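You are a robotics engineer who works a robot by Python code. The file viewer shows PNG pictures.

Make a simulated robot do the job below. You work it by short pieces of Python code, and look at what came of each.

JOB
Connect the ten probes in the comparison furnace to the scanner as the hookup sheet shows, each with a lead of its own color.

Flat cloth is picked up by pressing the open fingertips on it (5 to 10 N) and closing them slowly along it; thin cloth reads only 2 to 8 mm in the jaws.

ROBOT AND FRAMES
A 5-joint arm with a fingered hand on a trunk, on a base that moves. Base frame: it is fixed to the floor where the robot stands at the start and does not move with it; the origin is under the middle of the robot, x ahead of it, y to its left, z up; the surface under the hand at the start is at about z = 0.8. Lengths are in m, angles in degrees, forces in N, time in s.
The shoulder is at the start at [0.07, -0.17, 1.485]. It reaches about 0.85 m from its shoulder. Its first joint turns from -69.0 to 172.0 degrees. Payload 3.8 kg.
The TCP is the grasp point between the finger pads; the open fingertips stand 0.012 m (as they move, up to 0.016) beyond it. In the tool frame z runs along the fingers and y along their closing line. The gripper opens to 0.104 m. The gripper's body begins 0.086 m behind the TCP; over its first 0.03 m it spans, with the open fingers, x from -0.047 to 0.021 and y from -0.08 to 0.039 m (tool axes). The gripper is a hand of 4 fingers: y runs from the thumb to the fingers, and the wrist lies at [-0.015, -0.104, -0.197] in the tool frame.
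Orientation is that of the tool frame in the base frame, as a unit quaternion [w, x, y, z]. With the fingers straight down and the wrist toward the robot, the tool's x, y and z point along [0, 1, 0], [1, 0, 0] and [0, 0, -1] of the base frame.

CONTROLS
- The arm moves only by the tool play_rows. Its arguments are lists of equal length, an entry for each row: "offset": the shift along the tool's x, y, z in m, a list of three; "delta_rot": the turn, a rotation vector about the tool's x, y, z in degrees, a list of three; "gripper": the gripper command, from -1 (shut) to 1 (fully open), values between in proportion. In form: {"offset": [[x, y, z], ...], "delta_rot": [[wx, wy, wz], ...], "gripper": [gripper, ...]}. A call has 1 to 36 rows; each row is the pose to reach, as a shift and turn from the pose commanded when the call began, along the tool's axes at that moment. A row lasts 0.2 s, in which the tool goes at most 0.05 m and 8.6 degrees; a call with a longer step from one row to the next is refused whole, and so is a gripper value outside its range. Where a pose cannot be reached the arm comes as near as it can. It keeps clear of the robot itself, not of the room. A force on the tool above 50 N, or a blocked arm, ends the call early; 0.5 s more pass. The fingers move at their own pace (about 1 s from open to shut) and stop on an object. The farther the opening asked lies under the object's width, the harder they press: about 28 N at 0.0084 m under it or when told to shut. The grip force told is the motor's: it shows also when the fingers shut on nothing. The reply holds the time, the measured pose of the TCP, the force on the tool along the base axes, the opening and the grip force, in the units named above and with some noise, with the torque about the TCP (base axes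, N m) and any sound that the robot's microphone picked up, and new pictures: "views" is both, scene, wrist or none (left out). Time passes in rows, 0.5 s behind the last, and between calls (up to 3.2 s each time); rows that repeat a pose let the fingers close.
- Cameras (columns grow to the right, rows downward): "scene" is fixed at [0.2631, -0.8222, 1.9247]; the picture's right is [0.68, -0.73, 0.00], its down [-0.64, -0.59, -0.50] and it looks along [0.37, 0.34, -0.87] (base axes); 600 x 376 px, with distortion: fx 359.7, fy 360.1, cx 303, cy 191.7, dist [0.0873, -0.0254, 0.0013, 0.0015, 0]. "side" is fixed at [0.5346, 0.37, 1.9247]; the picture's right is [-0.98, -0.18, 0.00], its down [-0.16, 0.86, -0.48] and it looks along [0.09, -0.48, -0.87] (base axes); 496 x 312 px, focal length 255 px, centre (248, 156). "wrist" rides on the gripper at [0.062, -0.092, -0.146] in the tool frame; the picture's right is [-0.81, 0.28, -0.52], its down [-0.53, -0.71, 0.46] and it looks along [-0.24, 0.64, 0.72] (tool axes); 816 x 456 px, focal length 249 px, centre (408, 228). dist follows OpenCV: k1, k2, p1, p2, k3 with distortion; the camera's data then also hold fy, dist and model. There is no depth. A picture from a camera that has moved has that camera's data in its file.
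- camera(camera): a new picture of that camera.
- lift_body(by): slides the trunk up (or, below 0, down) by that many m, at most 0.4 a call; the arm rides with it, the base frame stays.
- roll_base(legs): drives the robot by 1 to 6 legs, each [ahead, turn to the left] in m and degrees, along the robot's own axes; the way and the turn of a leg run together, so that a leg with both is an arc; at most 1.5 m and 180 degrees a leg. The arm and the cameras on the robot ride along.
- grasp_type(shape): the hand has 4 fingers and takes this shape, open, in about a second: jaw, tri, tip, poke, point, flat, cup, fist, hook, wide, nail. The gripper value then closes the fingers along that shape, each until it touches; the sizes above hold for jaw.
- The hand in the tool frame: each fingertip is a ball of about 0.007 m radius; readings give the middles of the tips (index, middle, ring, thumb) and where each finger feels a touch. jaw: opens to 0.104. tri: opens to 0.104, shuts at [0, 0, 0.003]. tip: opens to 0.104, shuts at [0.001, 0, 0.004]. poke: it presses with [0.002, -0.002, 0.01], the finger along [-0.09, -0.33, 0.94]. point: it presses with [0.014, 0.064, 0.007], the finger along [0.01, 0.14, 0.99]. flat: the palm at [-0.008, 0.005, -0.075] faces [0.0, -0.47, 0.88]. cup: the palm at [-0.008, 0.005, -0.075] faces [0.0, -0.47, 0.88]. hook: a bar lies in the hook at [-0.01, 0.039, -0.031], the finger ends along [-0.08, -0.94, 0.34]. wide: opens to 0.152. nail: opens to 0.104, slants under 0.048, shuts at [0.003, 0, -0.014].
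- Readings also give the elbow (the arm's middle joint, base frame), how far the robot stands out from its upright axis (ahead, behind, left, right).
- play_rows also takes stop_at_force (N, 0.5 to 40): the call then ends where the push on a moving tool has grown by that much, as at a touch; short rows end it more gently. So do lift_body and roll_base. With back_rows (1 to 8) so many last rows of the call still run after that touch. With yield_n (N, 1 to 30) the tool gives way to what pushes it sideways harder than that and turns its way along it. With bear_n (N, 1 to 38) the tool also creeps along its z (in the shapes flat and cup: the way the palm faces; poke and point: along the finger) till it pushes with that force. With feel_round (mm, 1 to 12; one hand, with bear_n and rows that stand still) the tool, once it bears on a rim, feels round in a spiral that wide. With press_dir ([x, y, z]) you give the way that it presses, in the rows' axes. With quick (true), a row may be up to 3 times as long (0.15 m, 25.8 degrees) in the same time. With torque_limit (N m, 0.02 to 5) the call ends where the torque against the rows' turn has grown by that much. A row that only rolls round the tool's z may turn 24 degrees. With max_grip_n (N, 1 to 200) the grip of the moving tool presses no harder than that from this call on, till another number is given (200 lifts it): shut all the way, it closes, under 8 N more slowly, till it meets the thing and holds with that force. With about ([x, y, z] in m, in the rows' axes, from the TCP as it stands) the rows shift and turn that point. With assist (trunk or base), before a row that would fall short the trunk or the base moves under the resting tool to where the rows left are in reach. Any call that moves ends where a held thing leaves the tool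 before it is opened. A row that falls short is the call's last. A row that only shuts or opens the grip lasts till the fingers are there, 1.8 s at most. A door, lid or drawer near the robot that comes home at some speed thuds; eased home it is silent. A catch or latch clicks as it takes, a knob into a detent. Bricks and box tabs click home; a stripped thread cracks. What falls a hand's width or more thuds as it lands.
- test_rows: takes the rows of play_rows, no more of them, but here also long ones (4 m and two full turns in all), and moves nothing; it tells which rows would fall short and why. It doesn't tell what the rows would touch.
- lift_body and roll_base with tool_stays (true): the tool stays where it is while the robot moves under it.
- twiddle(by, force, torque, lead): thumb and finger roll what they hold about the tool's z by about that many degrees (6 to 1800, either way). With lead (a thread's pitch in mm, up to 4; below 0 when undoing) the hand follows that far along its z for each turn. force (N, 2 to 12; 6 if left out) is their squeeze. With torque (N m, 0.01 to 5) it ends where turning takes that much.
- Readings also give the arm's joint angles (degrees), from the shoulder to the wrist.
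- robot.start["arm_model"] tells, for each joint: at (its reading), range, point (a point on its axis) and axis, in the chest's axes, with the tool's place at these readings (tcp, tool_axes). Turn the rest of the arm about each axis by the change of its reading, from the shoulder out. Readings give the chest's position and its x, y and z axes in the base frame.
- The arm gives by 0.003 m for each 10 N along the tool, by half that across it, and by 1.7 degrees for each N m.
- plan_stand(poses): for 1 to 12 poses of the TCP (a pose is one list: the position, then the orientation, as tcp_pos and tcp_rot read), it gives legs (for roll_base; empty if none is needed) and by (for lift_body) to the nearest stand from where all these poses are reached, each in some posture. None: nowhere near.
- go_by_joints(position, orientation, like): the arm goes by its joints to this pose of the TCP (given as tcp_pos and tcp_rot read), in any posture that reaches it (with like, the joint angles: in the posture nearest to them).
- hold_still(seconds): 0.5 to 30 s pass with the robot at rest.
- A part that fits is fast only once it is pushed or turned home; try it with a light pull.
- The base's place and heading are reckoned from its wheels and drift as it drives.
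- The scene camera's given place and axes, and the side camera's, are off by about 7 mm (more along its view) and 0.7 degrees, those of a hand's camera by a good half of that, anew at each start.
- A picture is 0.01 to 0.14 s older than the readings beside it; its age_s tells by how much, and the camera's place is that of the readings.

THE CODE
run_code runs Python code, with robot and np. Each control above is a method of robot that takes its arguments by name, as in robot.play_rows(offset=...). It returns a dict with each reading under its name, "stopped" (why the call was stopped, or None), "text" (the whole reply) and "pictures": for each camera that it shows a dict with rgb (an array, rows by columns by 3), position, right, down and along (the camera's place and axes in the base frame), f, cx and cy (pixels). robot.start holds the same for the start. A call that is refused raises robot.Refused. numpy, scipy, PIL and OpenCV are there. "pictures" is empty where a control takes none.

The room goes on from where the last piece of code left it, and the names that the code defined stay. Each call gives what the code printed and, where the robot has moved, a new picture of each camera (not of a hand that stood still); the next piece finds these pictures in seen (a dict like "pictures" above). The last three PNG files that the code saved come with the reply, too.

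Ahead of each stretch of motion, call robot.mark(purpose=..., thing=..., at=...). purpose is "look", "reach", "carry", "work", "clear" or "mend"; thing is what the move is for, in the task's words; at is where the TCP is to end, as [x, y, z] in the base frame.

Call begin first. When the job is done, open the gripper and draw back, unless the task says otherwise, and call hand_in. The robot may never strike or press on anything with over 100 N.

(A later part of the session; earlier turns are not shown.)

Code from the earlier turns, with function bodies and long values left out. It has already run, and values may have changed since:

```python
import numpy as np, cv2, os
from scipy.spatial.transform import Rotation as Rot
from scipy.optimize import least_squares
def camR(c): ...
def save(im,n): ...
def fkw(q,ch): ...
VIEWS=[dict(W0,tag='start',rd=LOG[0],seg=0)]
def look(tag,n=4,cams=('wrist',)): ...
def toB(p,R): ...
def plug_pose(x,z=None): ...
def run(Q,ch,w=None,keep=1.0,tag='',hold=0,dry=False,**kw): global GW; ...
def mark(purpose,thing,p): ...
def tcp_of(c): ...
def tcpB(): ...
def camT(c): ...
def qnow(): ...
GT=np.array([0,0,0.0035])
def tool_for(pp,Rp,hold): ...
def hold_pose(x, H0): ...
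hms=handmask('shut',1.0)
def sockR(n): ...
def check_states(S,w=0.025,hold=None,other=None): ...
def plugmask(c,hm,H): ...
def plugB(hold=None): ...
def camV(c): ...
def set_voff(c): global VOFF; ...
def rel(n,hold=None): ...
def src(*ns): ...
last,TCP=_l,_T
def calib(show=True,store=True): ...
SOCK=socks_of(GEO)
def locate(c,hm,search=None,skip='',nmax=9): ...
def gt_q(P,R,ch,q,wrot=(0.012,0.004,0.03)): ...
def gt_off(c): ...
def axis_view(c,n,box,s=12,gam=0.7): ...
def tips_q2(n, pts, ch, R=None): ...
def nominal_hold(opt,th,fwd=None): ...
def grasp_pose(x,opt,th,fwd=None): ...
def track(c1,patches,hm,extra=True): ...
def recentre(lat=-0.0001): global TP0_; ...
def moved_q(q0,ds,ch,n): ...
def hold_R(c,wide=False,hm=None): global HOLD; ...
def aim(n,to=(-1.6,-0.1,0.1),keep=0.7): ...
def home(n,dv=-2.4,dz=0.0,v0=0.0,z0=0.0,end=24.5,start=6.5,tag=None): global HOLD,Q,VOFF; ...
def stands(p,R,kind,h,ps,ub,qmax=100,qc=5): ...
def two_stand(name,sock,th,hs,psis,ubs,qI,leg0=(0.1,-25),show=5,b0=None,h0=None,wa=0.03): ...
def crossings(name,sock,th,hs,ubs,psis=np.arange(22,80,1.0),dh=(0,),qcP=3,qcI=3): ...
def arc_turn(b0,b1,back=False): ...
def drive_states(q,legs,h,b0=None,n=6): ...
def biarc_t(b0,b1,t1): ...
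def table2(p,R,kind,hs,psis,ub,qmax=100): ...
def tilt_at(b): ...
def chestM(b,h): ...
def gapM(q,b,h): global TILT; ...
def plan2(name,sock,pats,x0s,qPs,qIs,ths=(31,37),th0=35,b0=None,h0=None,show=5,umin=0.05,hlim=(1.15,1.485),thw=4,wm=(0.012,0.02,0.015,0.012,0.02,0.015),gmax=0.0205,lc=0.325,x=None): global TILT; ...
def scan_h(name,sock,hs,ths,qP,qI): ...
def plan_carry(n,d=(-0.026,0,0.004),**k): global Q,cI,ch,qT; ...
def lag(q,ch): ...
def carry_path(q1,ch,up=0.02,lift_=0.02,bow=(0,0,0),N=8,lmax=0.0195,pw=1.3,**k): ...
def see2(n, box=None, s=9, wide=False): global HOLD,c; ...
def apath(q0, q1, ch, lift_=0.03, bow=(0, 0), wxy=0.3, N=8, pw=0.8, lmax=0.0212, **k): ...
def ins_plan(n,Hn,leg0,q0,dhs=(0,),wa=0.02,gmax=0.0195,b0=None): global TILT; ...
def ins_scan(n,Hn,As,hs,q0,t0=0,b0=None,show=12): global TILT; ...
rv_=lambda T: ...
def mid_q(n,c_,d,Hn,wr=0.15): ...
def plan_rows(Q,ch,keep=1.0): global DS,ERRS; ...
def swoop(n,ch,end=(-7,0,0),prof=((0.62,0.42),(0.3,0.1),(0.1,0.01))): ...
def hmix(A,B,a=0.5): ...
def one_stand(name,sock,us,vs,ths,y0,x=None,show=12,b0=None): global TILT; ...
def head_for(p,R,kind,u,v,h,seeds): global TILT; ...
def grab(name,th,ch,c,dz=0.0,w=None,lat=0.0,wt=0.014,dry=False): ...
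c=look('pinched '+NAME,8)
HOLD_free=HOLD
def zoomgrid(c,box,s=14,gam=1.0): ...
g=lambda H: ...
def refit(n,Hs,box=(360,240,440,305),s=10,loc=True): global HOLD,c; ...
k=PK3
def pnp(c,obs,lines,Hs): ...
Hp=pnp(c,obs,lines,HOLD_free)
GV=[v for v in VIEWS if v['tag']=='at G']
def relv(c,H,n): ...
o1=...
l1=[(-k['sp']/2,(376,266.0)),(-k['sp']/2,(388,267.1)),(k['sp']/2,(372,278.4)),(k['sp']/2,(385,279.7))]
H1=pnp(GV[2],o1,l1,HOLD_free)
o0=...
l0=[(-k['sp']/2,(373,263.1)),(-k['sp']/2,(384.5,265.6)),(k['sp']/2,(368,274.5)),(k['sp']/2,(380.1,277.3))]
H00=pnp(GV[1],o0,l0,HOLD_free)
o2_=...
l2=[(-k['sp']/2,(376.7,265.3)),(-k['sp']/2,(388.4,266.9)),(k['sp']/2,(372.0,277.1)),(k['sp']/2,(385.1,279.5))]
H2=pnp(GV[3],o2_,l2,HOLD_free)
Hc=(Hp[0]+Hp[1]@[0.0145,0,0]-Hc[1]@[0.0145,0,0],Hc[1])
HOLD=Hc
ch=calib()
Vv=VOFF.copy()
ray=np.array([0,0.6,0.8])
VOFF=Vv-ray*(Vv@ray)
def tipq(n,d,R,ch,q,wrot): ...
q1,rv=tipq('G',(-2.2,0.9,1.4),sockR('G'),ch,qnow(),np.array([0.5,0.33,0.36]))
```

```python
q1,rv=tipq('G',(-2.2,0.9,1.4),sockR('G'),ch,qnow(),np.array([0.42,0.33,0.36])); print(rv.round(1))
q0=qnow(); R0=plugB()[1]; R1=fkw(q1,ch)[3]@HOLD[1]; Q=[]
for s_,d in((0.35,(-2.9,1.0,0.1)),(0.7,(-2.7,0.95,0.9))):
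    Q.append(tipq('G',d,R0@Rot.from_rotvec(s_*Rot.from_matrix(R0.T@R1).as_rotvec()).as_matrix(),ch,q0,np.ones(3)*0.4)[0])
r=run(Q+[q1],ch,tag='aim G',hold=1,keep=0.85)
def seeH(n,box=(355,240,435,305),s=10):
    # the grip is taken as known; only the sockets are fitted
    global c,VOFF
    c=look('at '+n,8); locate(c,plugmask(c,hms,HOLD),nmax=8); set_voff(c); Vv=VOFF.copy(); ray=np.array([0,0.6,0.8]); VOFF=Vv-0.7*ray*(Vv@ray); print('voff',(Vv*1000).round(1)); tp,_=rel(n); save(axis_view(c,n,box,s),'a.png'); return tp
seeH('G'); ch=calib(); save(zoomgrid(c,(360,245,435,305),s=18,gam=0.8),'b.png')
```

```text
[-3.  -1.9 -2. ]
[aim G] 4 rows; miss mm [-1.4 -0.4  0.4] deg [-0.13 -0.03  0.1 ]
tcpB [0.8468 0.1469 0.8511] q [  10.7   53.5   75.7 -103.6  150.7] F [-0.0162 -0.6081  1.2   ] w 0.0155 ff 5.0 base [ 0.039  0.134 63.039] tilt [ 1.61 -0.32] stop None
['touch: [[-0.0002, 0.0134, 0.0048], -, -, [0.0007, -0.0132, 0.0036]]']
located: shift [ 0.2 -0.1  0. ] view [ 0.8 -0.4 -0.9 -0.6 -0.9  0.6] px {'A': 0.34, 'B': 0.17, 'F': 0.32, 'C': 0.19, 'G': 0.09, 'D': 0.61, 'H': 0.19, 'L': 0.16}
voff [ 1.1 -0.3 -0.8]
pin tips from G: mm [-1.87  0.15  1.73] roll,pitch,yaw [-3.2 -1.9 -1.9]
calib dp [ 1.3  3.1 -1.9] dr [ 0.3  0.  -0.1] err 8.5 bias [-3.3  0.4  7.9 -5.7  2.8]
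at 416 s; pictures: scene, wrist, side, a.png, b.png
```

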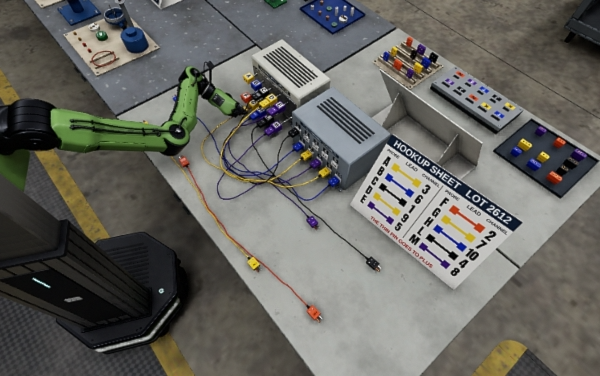

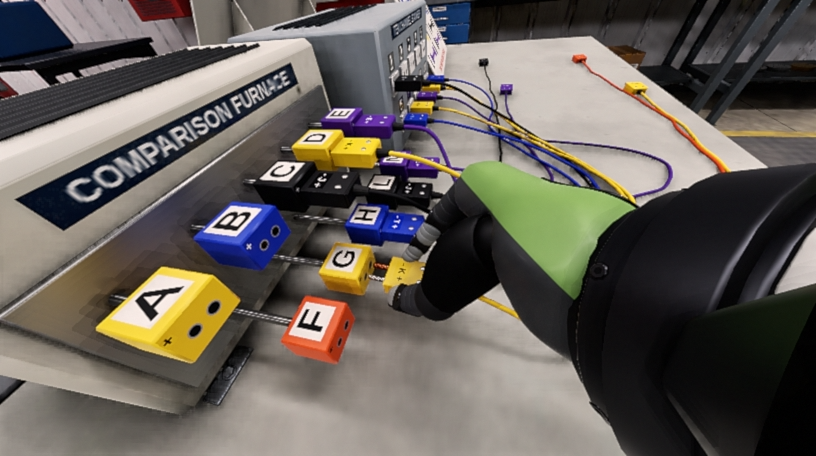

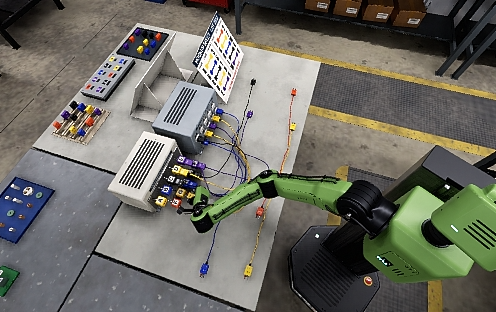

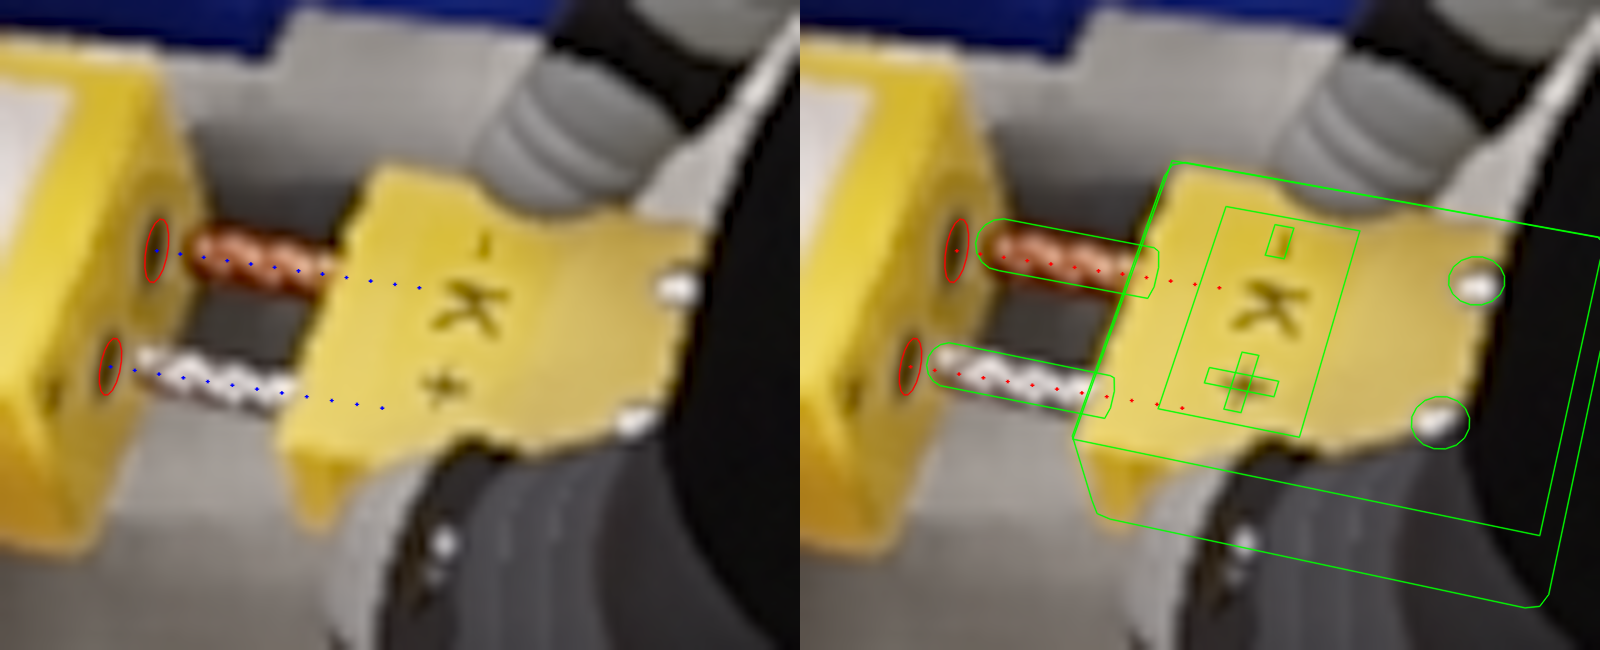

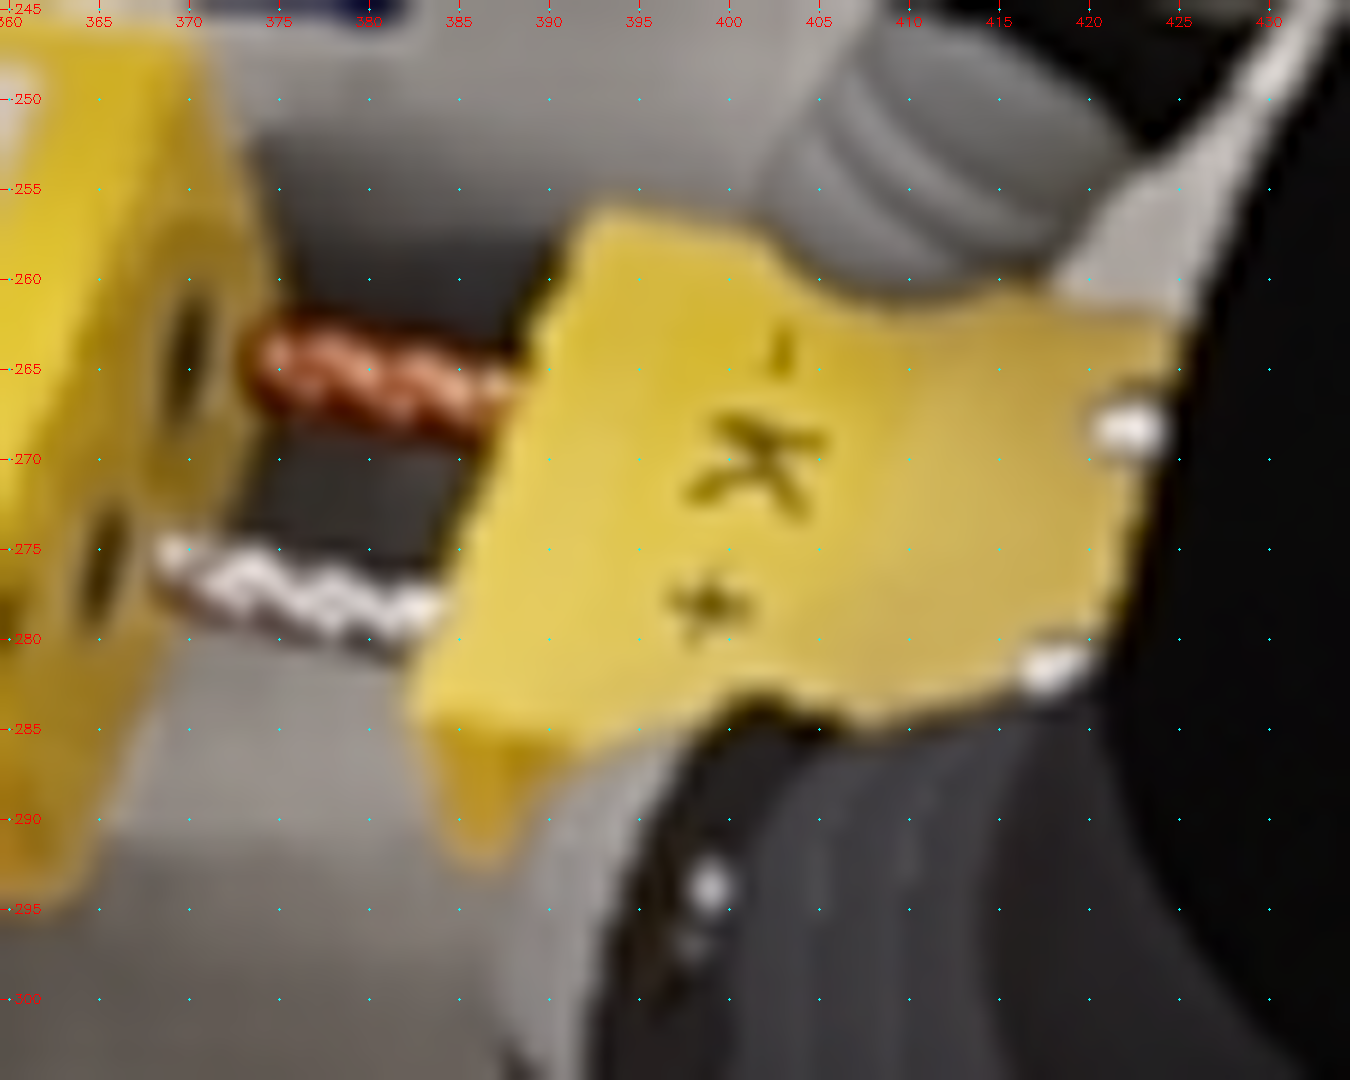

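```python
HOLD_free=HOLD; VOFF_free=VOFF.copy(); Rk=plugB()[1]
mark('work','yellow lead into probe G',SOCK['G']-[0.025,0,-0.005])
r=run(tips_q2('G',[(-1.5,0.7,1.45),(-0.5,0.85,1.35),(1.0,0.85,1.3),(2.5,0.9,1.3),(4.0,1.0,1.2)],ch,R=Rk),ch,tag='feed G 2',hold=2)
seeH('G'); save(zoomgrid(c,(360,245,435,305),s=18,gam=0.8),'b.png'); print(last['fingertips'])
```

```text
[feed G 2] 7 rows; miss mm [ 0.3 -0.3 -0.1] deg [-0.01  0.15 -0.14]
tcpB [0.8531 0.1472 0.8506] q [  12.1   53.3   73.8 -102.6  150. ] F [-0.9766 -0.2374 -0.6   ] w 0.016 ff 5.8 base [ 0.039  0.134 63.051] tilt [ 1.6  -0.32] stop None
['mean force: [-1.64, -0.2, -0.11]', 'touch: [[0.0003, 0.0133, 0.0045], -, -, [-0.0016, -0.0126, 0.0035]]']
located: shift [0.1 0.  0. ] view [ 0.3  0.1 -0.5 -0.1 -0.1  0.2] px {'A': 0.23, 'B': 0.25, 'F': 0.36, 'C': 0.1, 'G': 0.17, 'D': 0.64, 'H': 0.21, 'L': 0.07}
voff [ 0.3  0.1 -0.5]
pin tips from G: mm [3.54 0.81 1.04] roll,pitch,yaw [-2.6 -1.7 -2. ]
[[-0.0002, 0.0162, 0.0052], [-0.0078, -0.0024, -0.0587], [-0.0257, -0.0046, -0.0647], [-0.0005, -0.0181, 0.0033]]
at 418 s; pictures: scene, wrist, side, a.png, b.png
```

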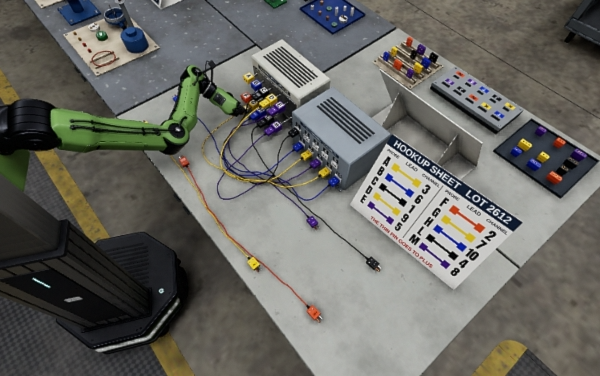

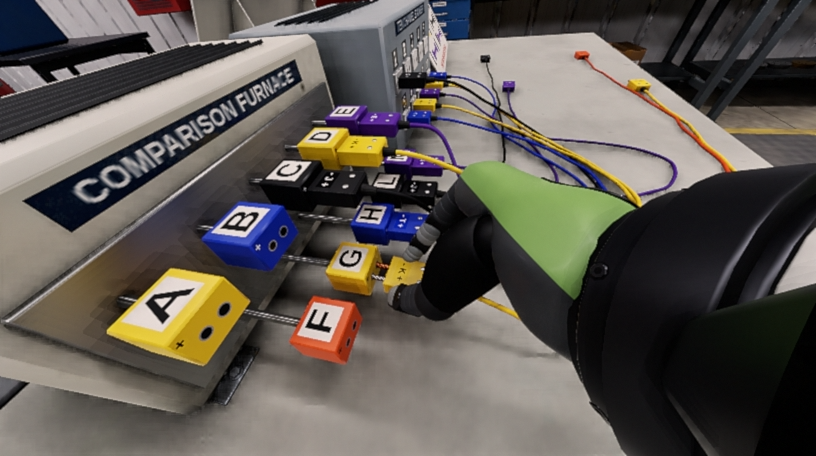

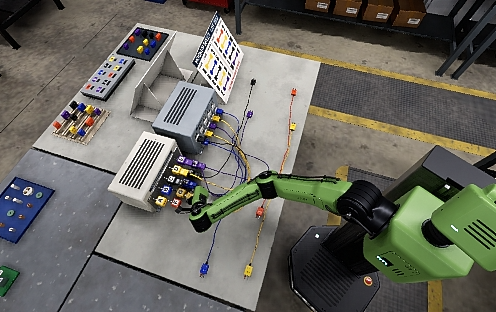

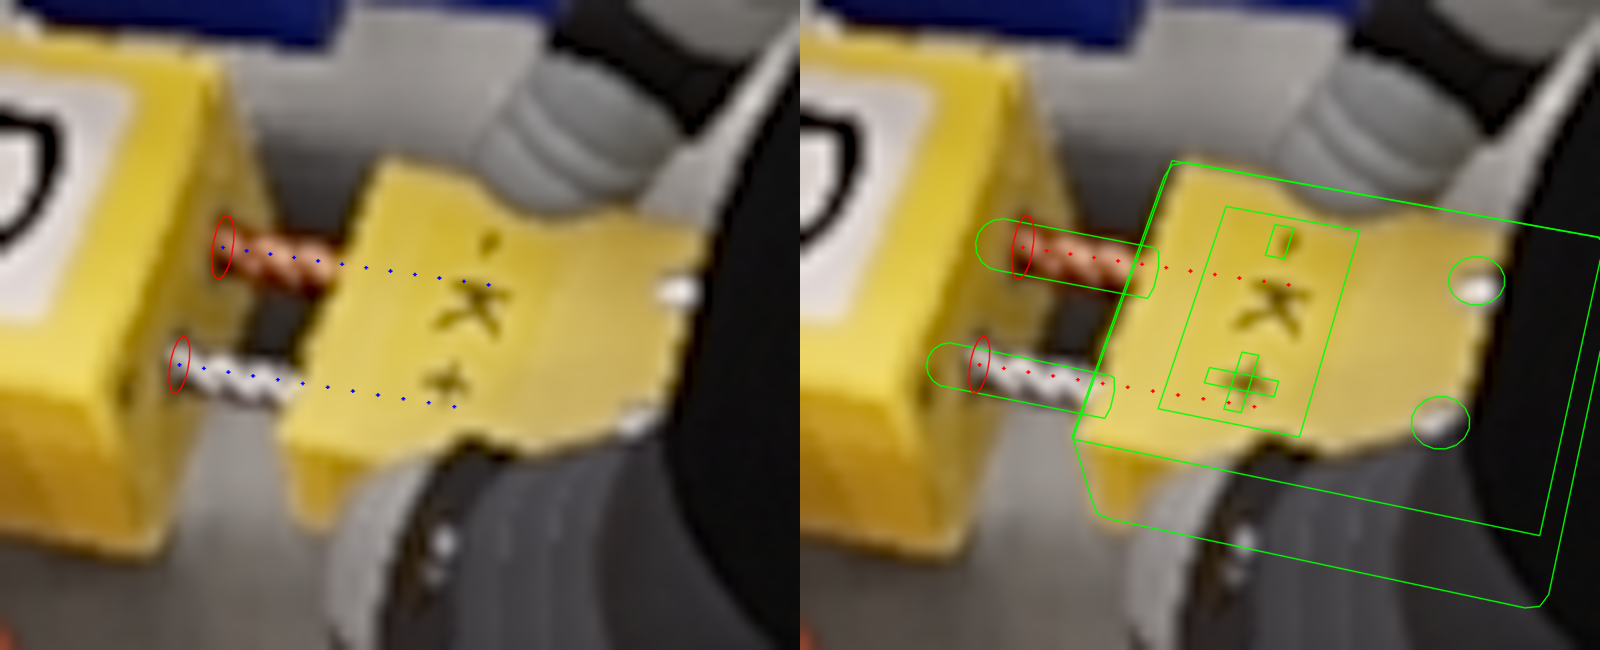

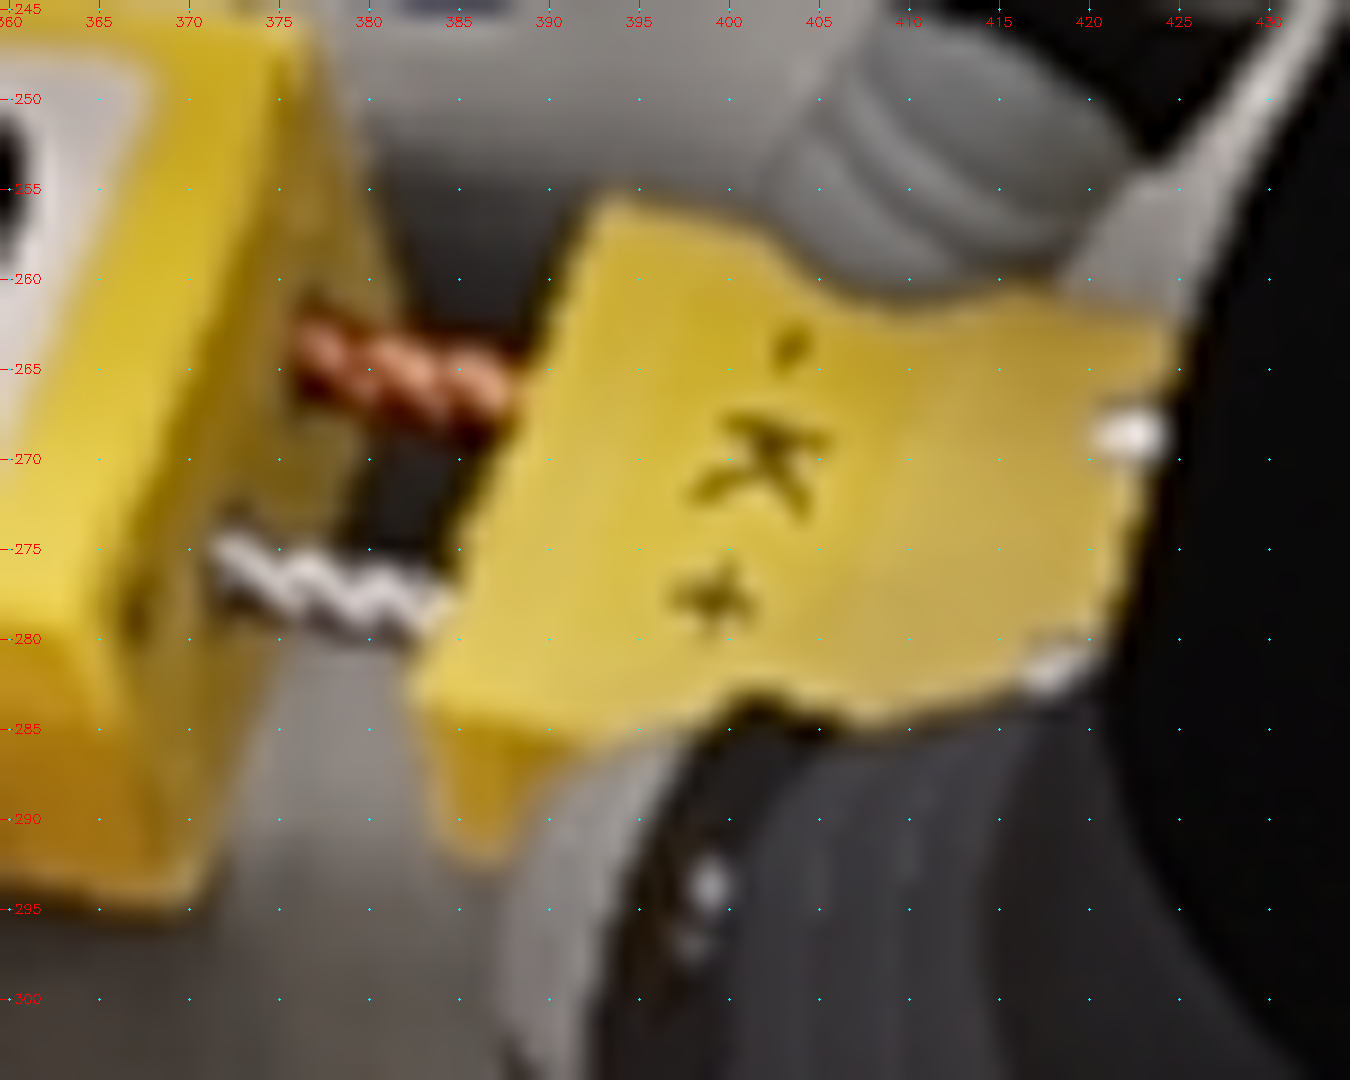

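```python
HOLD,VOFF=HOLD_free,VOFF_free
r=run(tips_q2('G',[(7,1.2,1.3),(10.5,1.6,1.4),(14,2.1,1.5)],ch,R=Rk),ch,tag='feed G b',hold=2,max_grip_n=200)
seeH('G'); save(zoomgrid(c,(360,245,435,305),s=18,gam=0.8),'b.png'); print(last['fingertips'])
```

```text
[feed G b] 5 rows; miss mm [-1.5 -0.8  0.9] deg [-0.02 -0.1  -0.38]
tcpB [0.8613 0.1477 0.852 ] q [  13.5   53.3   71.7 -100.8  149.4] F [-6.0596 -2.1591  1.4   ] w 0.0131 ff 28.0 base [ 0.039  0.134 63.053] tilt [ 1.54 -0.32] stop None
['mean force: [-6.13, -0.45, 0.65]', 'touch: [[-0.0003, 0.0141, 0.0046], -, -, [-0.002, -0.0106, 0.0026]]']
located: shift [-0.   0.1  0. ] view [-0.3  0.5 -0.8 -0.9 -0.2  0.7] px {'A': 0.35, 'B': 0.19, 'F': 0.29, 'C': 0.14, 'D': 0.62, 'H': 0.21, 'L': 0.3, 'E': 0.52}
voff [-0.3  0.3 -0.7]
pin tips from G: mm [11.06  1.57  2.35] roll,pitch,yaw [-1.7 -1.8 -2.1]
[[-0.0003, 0.0171, 0.0042], [-0.0078, -0.0024, -0.0587], [-0.0265, -0.004, -0.0659], [-0.002, -0.0162, 0.0028]]
at 419 s; pictures: scene, wrist, side, a.png, b.png
```

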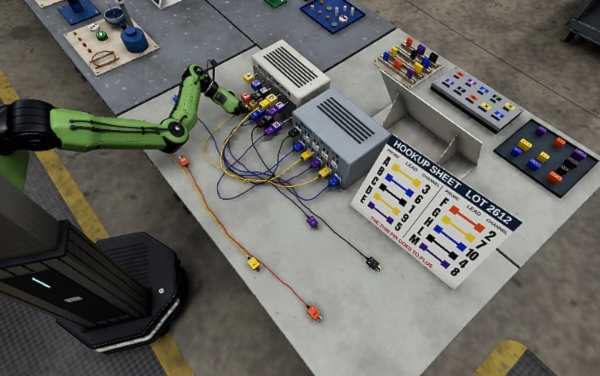

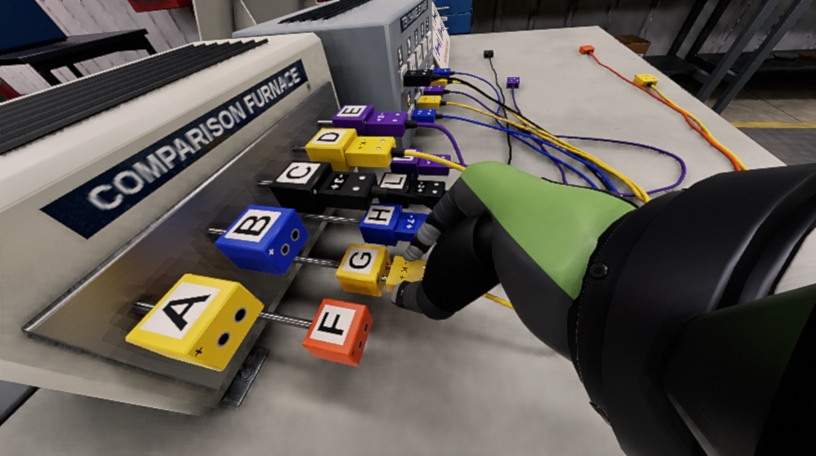

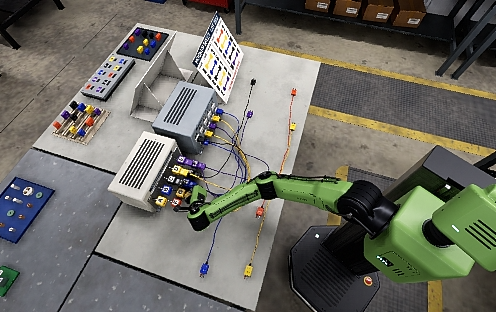

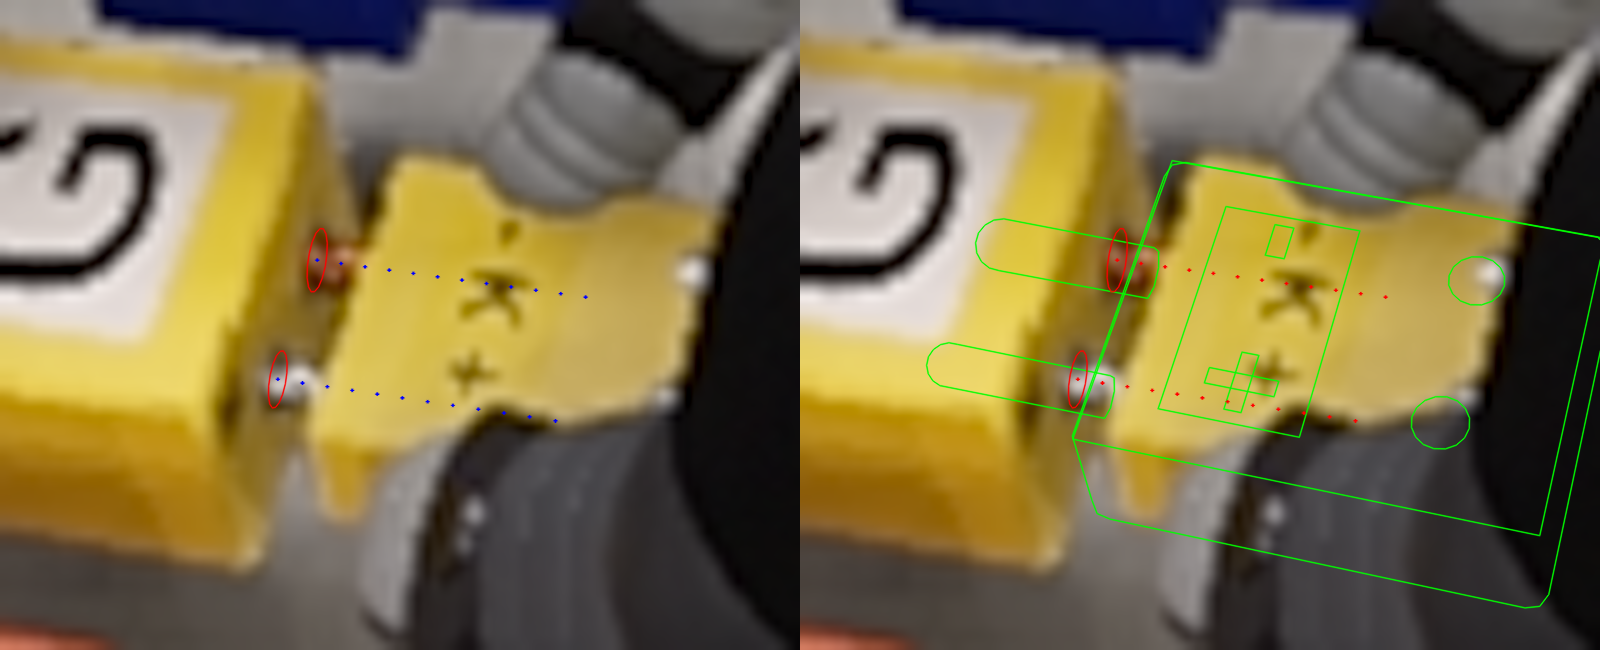

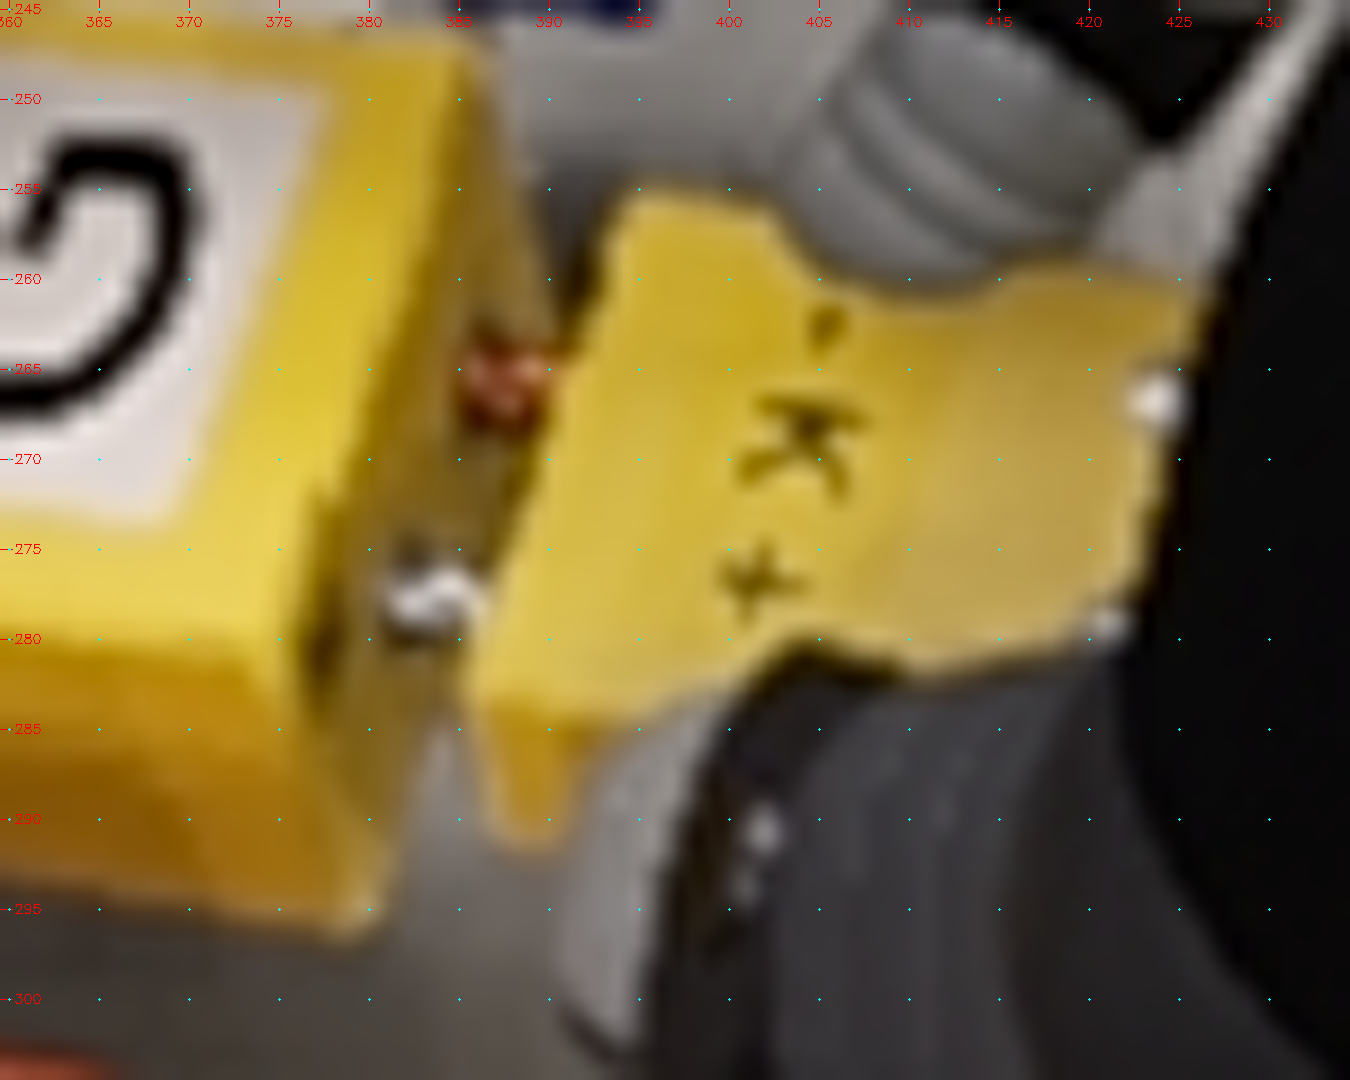

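```python
HOLD,VOFF=HOLD_free,VOFF_free
r=run(tips_q2('G',[(17.5,2.5,0.9),(21,2.9,0.4),(24.5,3.3,0.1)],ch,R=Rk),ch,tag='home G',hold=1)
c=look('home G',8); save(cv2.resize(np.clip(c['rgb'],0,255).astype(np.uint8)[200:340,300:460],None,fx=7,fy=7,interpolation=cv2.INTER_CUBIC),'a.png')
```

```text
[home G] 4 rows; miss mm [-8.3 -0.6  3.8] deg [-0.34  0.12 -0.58]
tcpB [0.865  0.1489 0.8534] q [ 15.4  53.   69.1 -99.3 148.5] F [-16.7805  -2.7525   2.8   ] w 0.0141 ff 28.1 base [ 0.039  0.134 63.067] tilt [ 1.4  -0.34] stop None
['touch: [[-0.0009, 0.0166, 0.0051], -, -, [-0.0049, -0.0087, 0.0011]]']
at 420 s; pictures: scene, wrist, side, a.png
```

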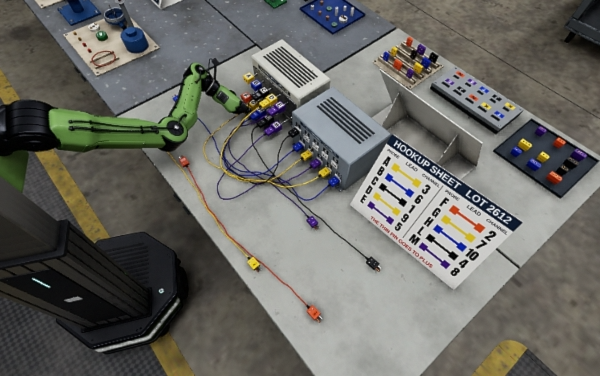

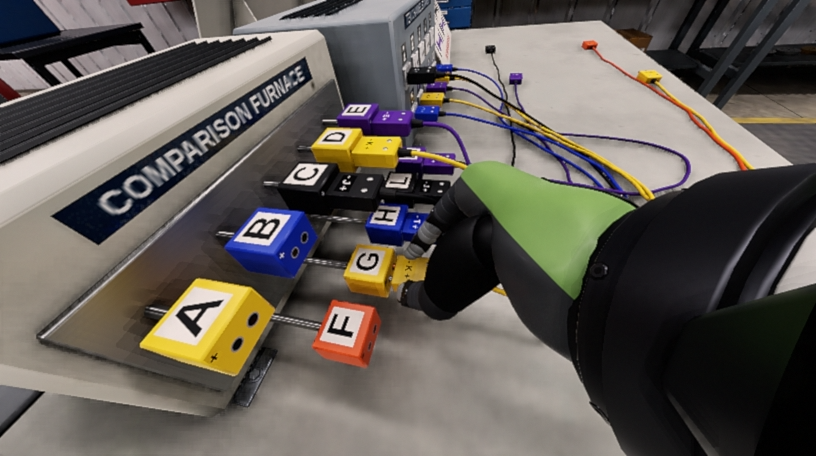

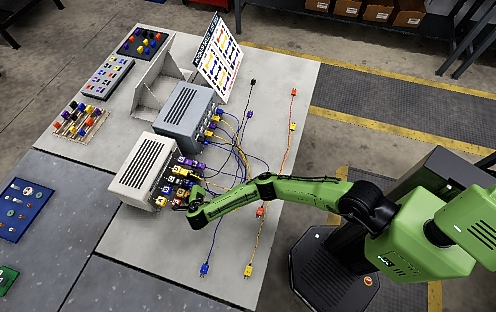

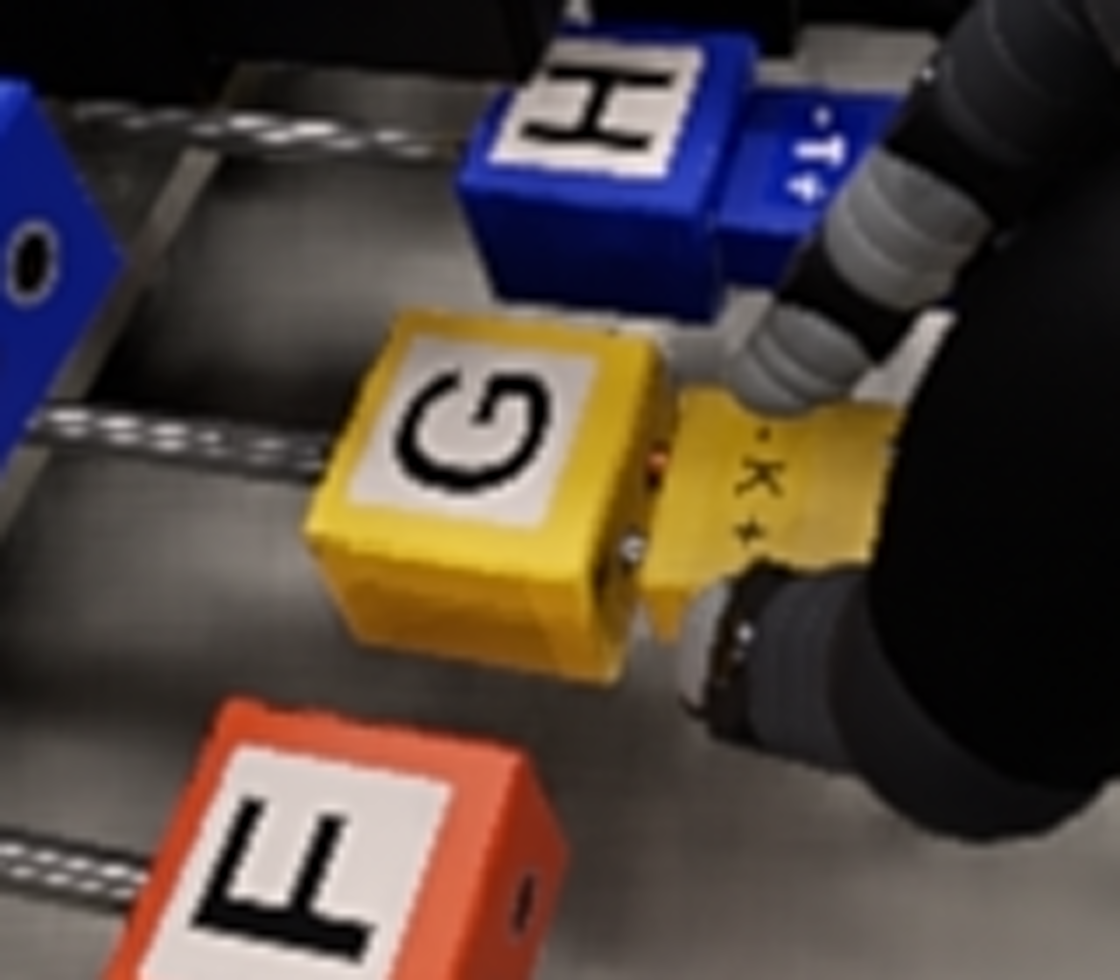

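```python
r=run(tips_q2('G',[(24.8,1.6,0.6),(25.8,0.3,1.0),(27,-0.2,1.1)],ch,R=Rk),ch,tag='home G b',hold=2)
c=look('home G',8); save(cv2.resize(np.clip(c['rgb'],0,255).astype(np.uint8)[200:340,300:460],None,fx=7,fy=7,interpolation=cv2.INTER_CUBIC),'a.png'); print(last['fingertips'],last['ft_torque'])
```

```text
[home G b] 5 rows; miss mm [-8.1  2.8  1.2] deg [ 0.    0.12 -0.61]
tcpB [0.8678 0.1489 0.8519] q [ 15.7  53.1  68.5 -98.9 148.4] F [-19.5414   1.1021   3.1   ] w 0.0141 ff 28.0 base [ 0.039  0.134 63.167] tilt [ 1.38 -0.29] stop None
['mean force: [-19.95, 4.29, 2.7]', 'touch: [[-0.0015, 0.0159, 0.005], -, -, [-0.0063, -0.0089, 0.0024]]']
[[-0.0004, 0.0192, 0.0055], [-0.0078, -0.0024, -0.0587], [-0.0265, -0.004, -0.0659], [-0.0065, -0.0129, 0.0021]] [0.07, 0.07, -0.22]
at 421 s; pictures: scene, wrist, side, a.png
```

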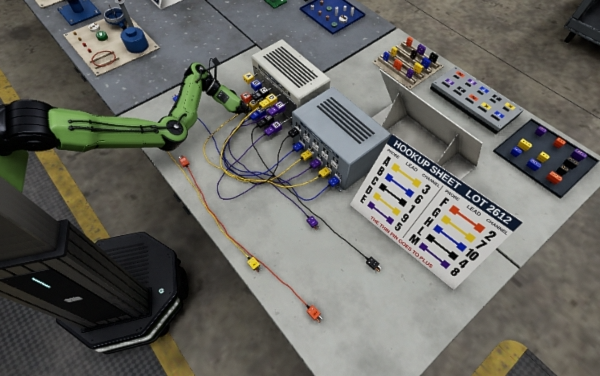

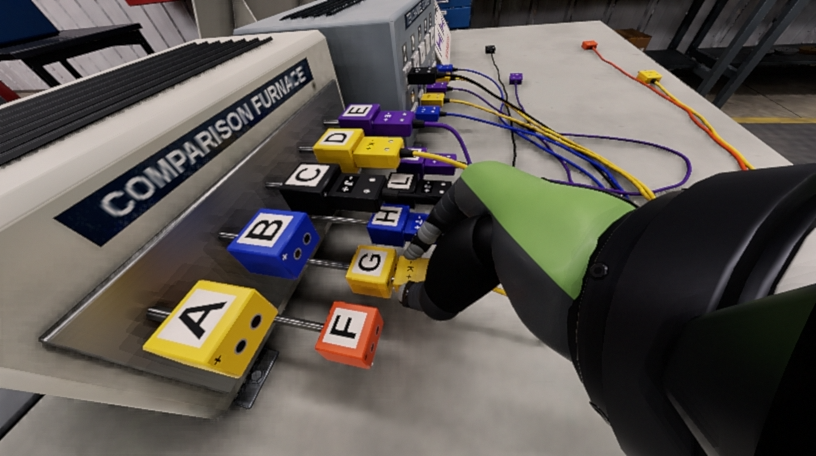

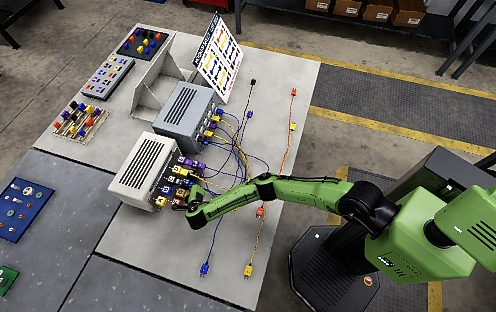

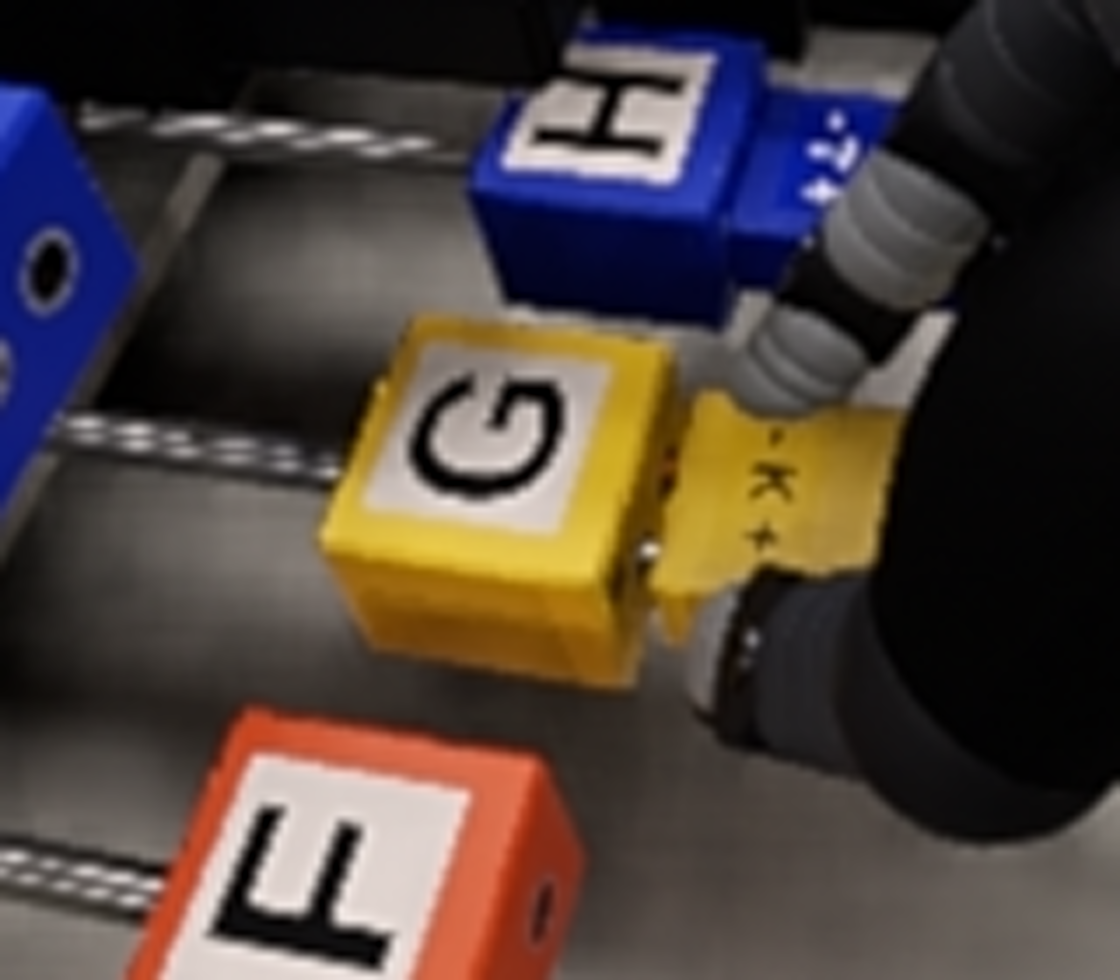

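```python
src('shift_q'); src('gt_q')
p,R=tcpB(); print('tool y',R[:,1].round(3),'z',R[:,2].round(3))
HOLD,VOFF=HOLD_free,VOFF_free
Qa=tips_q2('G',[(22,1.0,1.1),(17.5,1.2,1.2),(15,1.1,1.2)],ch,R=Rk)
Rt=fkw(Qa[-1],ch)[3]; print('unloaded tool y',Rt[:,1].round(3),'GT',((fkw(Qa[-1],ch)[2]+Rt@GT+VOFF-SOCK['G'])*1000).round(1))
Hn=nominal_hold('L',39); Hn=(GT-Hn[1]@np.array([-0.0168,0,0.0018]),Hn[1])
p_,R_=grasp_pose([0,0,0],'L',39); Hs=(None,R_.T@plug_pose([0,0,0])[1]); Hs=(GT-Hs[1]@np.array([-0.0168,0,0.0018]),Hs[1]); print('skew',np.degrees(np.arcsin(Hs[1][1,0])))
HOLD=Hs; q1,rv=tipq('G',(12.2,0.7,1.0),sockR('G'),ch,Qa[-1],np.array([0.3,0.2,0.5])); R1=fkw(q1,ch)[3]; print(q1.round(),rv.round(1),R1[:,1].round(3),((fkw(q1,ch)[2]+R1@GT+VOFF-SOCK['G'])*1000).round(1),check_states([(q1,ch)],0.029)); HOLD=HOLD_free
```

```text
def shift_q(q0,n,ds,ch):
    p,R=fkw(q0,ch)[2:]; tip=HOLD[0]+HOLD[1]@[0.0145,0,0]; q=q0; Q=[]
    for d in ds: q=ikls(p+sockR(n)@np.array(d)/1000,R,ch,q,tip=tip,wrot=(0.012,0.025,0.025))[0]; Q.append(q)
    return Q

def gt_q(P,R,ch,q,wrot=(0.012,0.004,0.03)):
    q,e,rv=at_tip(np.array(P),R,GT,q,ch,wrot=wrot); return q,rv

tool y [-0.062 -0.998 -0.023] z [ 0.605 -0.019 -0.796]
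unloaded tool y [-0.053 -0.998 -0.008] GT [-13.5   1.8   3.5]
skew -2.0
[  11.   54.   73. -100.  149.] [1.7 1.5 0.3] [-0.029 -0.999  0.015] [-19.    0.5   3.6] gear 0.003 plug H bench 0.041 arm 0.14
at 421 s; pictures: none, as the robot has not moved
```

```python
Rt=tool_for(SOCK['G'],sockR('G'),Hs)[1]; P=SOCK['G']-VOFF+np.array([-19.3,0.7,2.2])/1000
q1,rv=gt_q(P,Rt,ch,Qa[-1],wrot=(0.015,0.008,0.03)); print(q1.round(),rv.round(1),fkw(q1,ch)[3][:,1].round(3))
qm=(Qa[-1]+q1)/2
mark('mend','yellow lead into probe G',fkw(q1,ch)[2])
r=run(Qa+[Qa[-1],qm,q1,q1,q1],ch,w=[0,0,0,0.028,0.028,0.028,0.028,0],tag='regrip G')
c=look('regrip G',8); save(zoomgrid(c,(360,245,435,305),s=18,gam=0.8),'a.png'); print(last['fingertips'],last['ft_torque'])
```

```text
[  12.   54.   73. -100.  149.] [1.6 2.  0.2] [-0.031 -0.999  0.016]
[regrip G] 8 rows; miss mm [ 1.3  0.7 -0.6] deg [ 0.22 -0.16 -0.01]
tcpB [0.8593 0.1471 0.8488] q [  12.1   53.5   72.9 -100.7  148.7] F [0.3961 0.0554 0.4   ] w 0.0175 ff 27.7 base [ 0.039  0.134 63.167] tilt [ 1.62 -0.32] stop None
['mean force: [0.05, -0.28, 0.03]', 'touch: [[-0.0003, 0.0135, 0.0041], -, -, [0.0004, -0.012, 0.0031]]']
[[0.0004, 0.0172, 0.004], [-0.0091, -0.0041, -0.0524], [-0.0251, -0.0069, -0.061], [-0.0002, -0.0156, 0.0017]] [-0.05, -0.01, -0.01]
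at 425 s; pictures: scene, wrist, side, a.png
```

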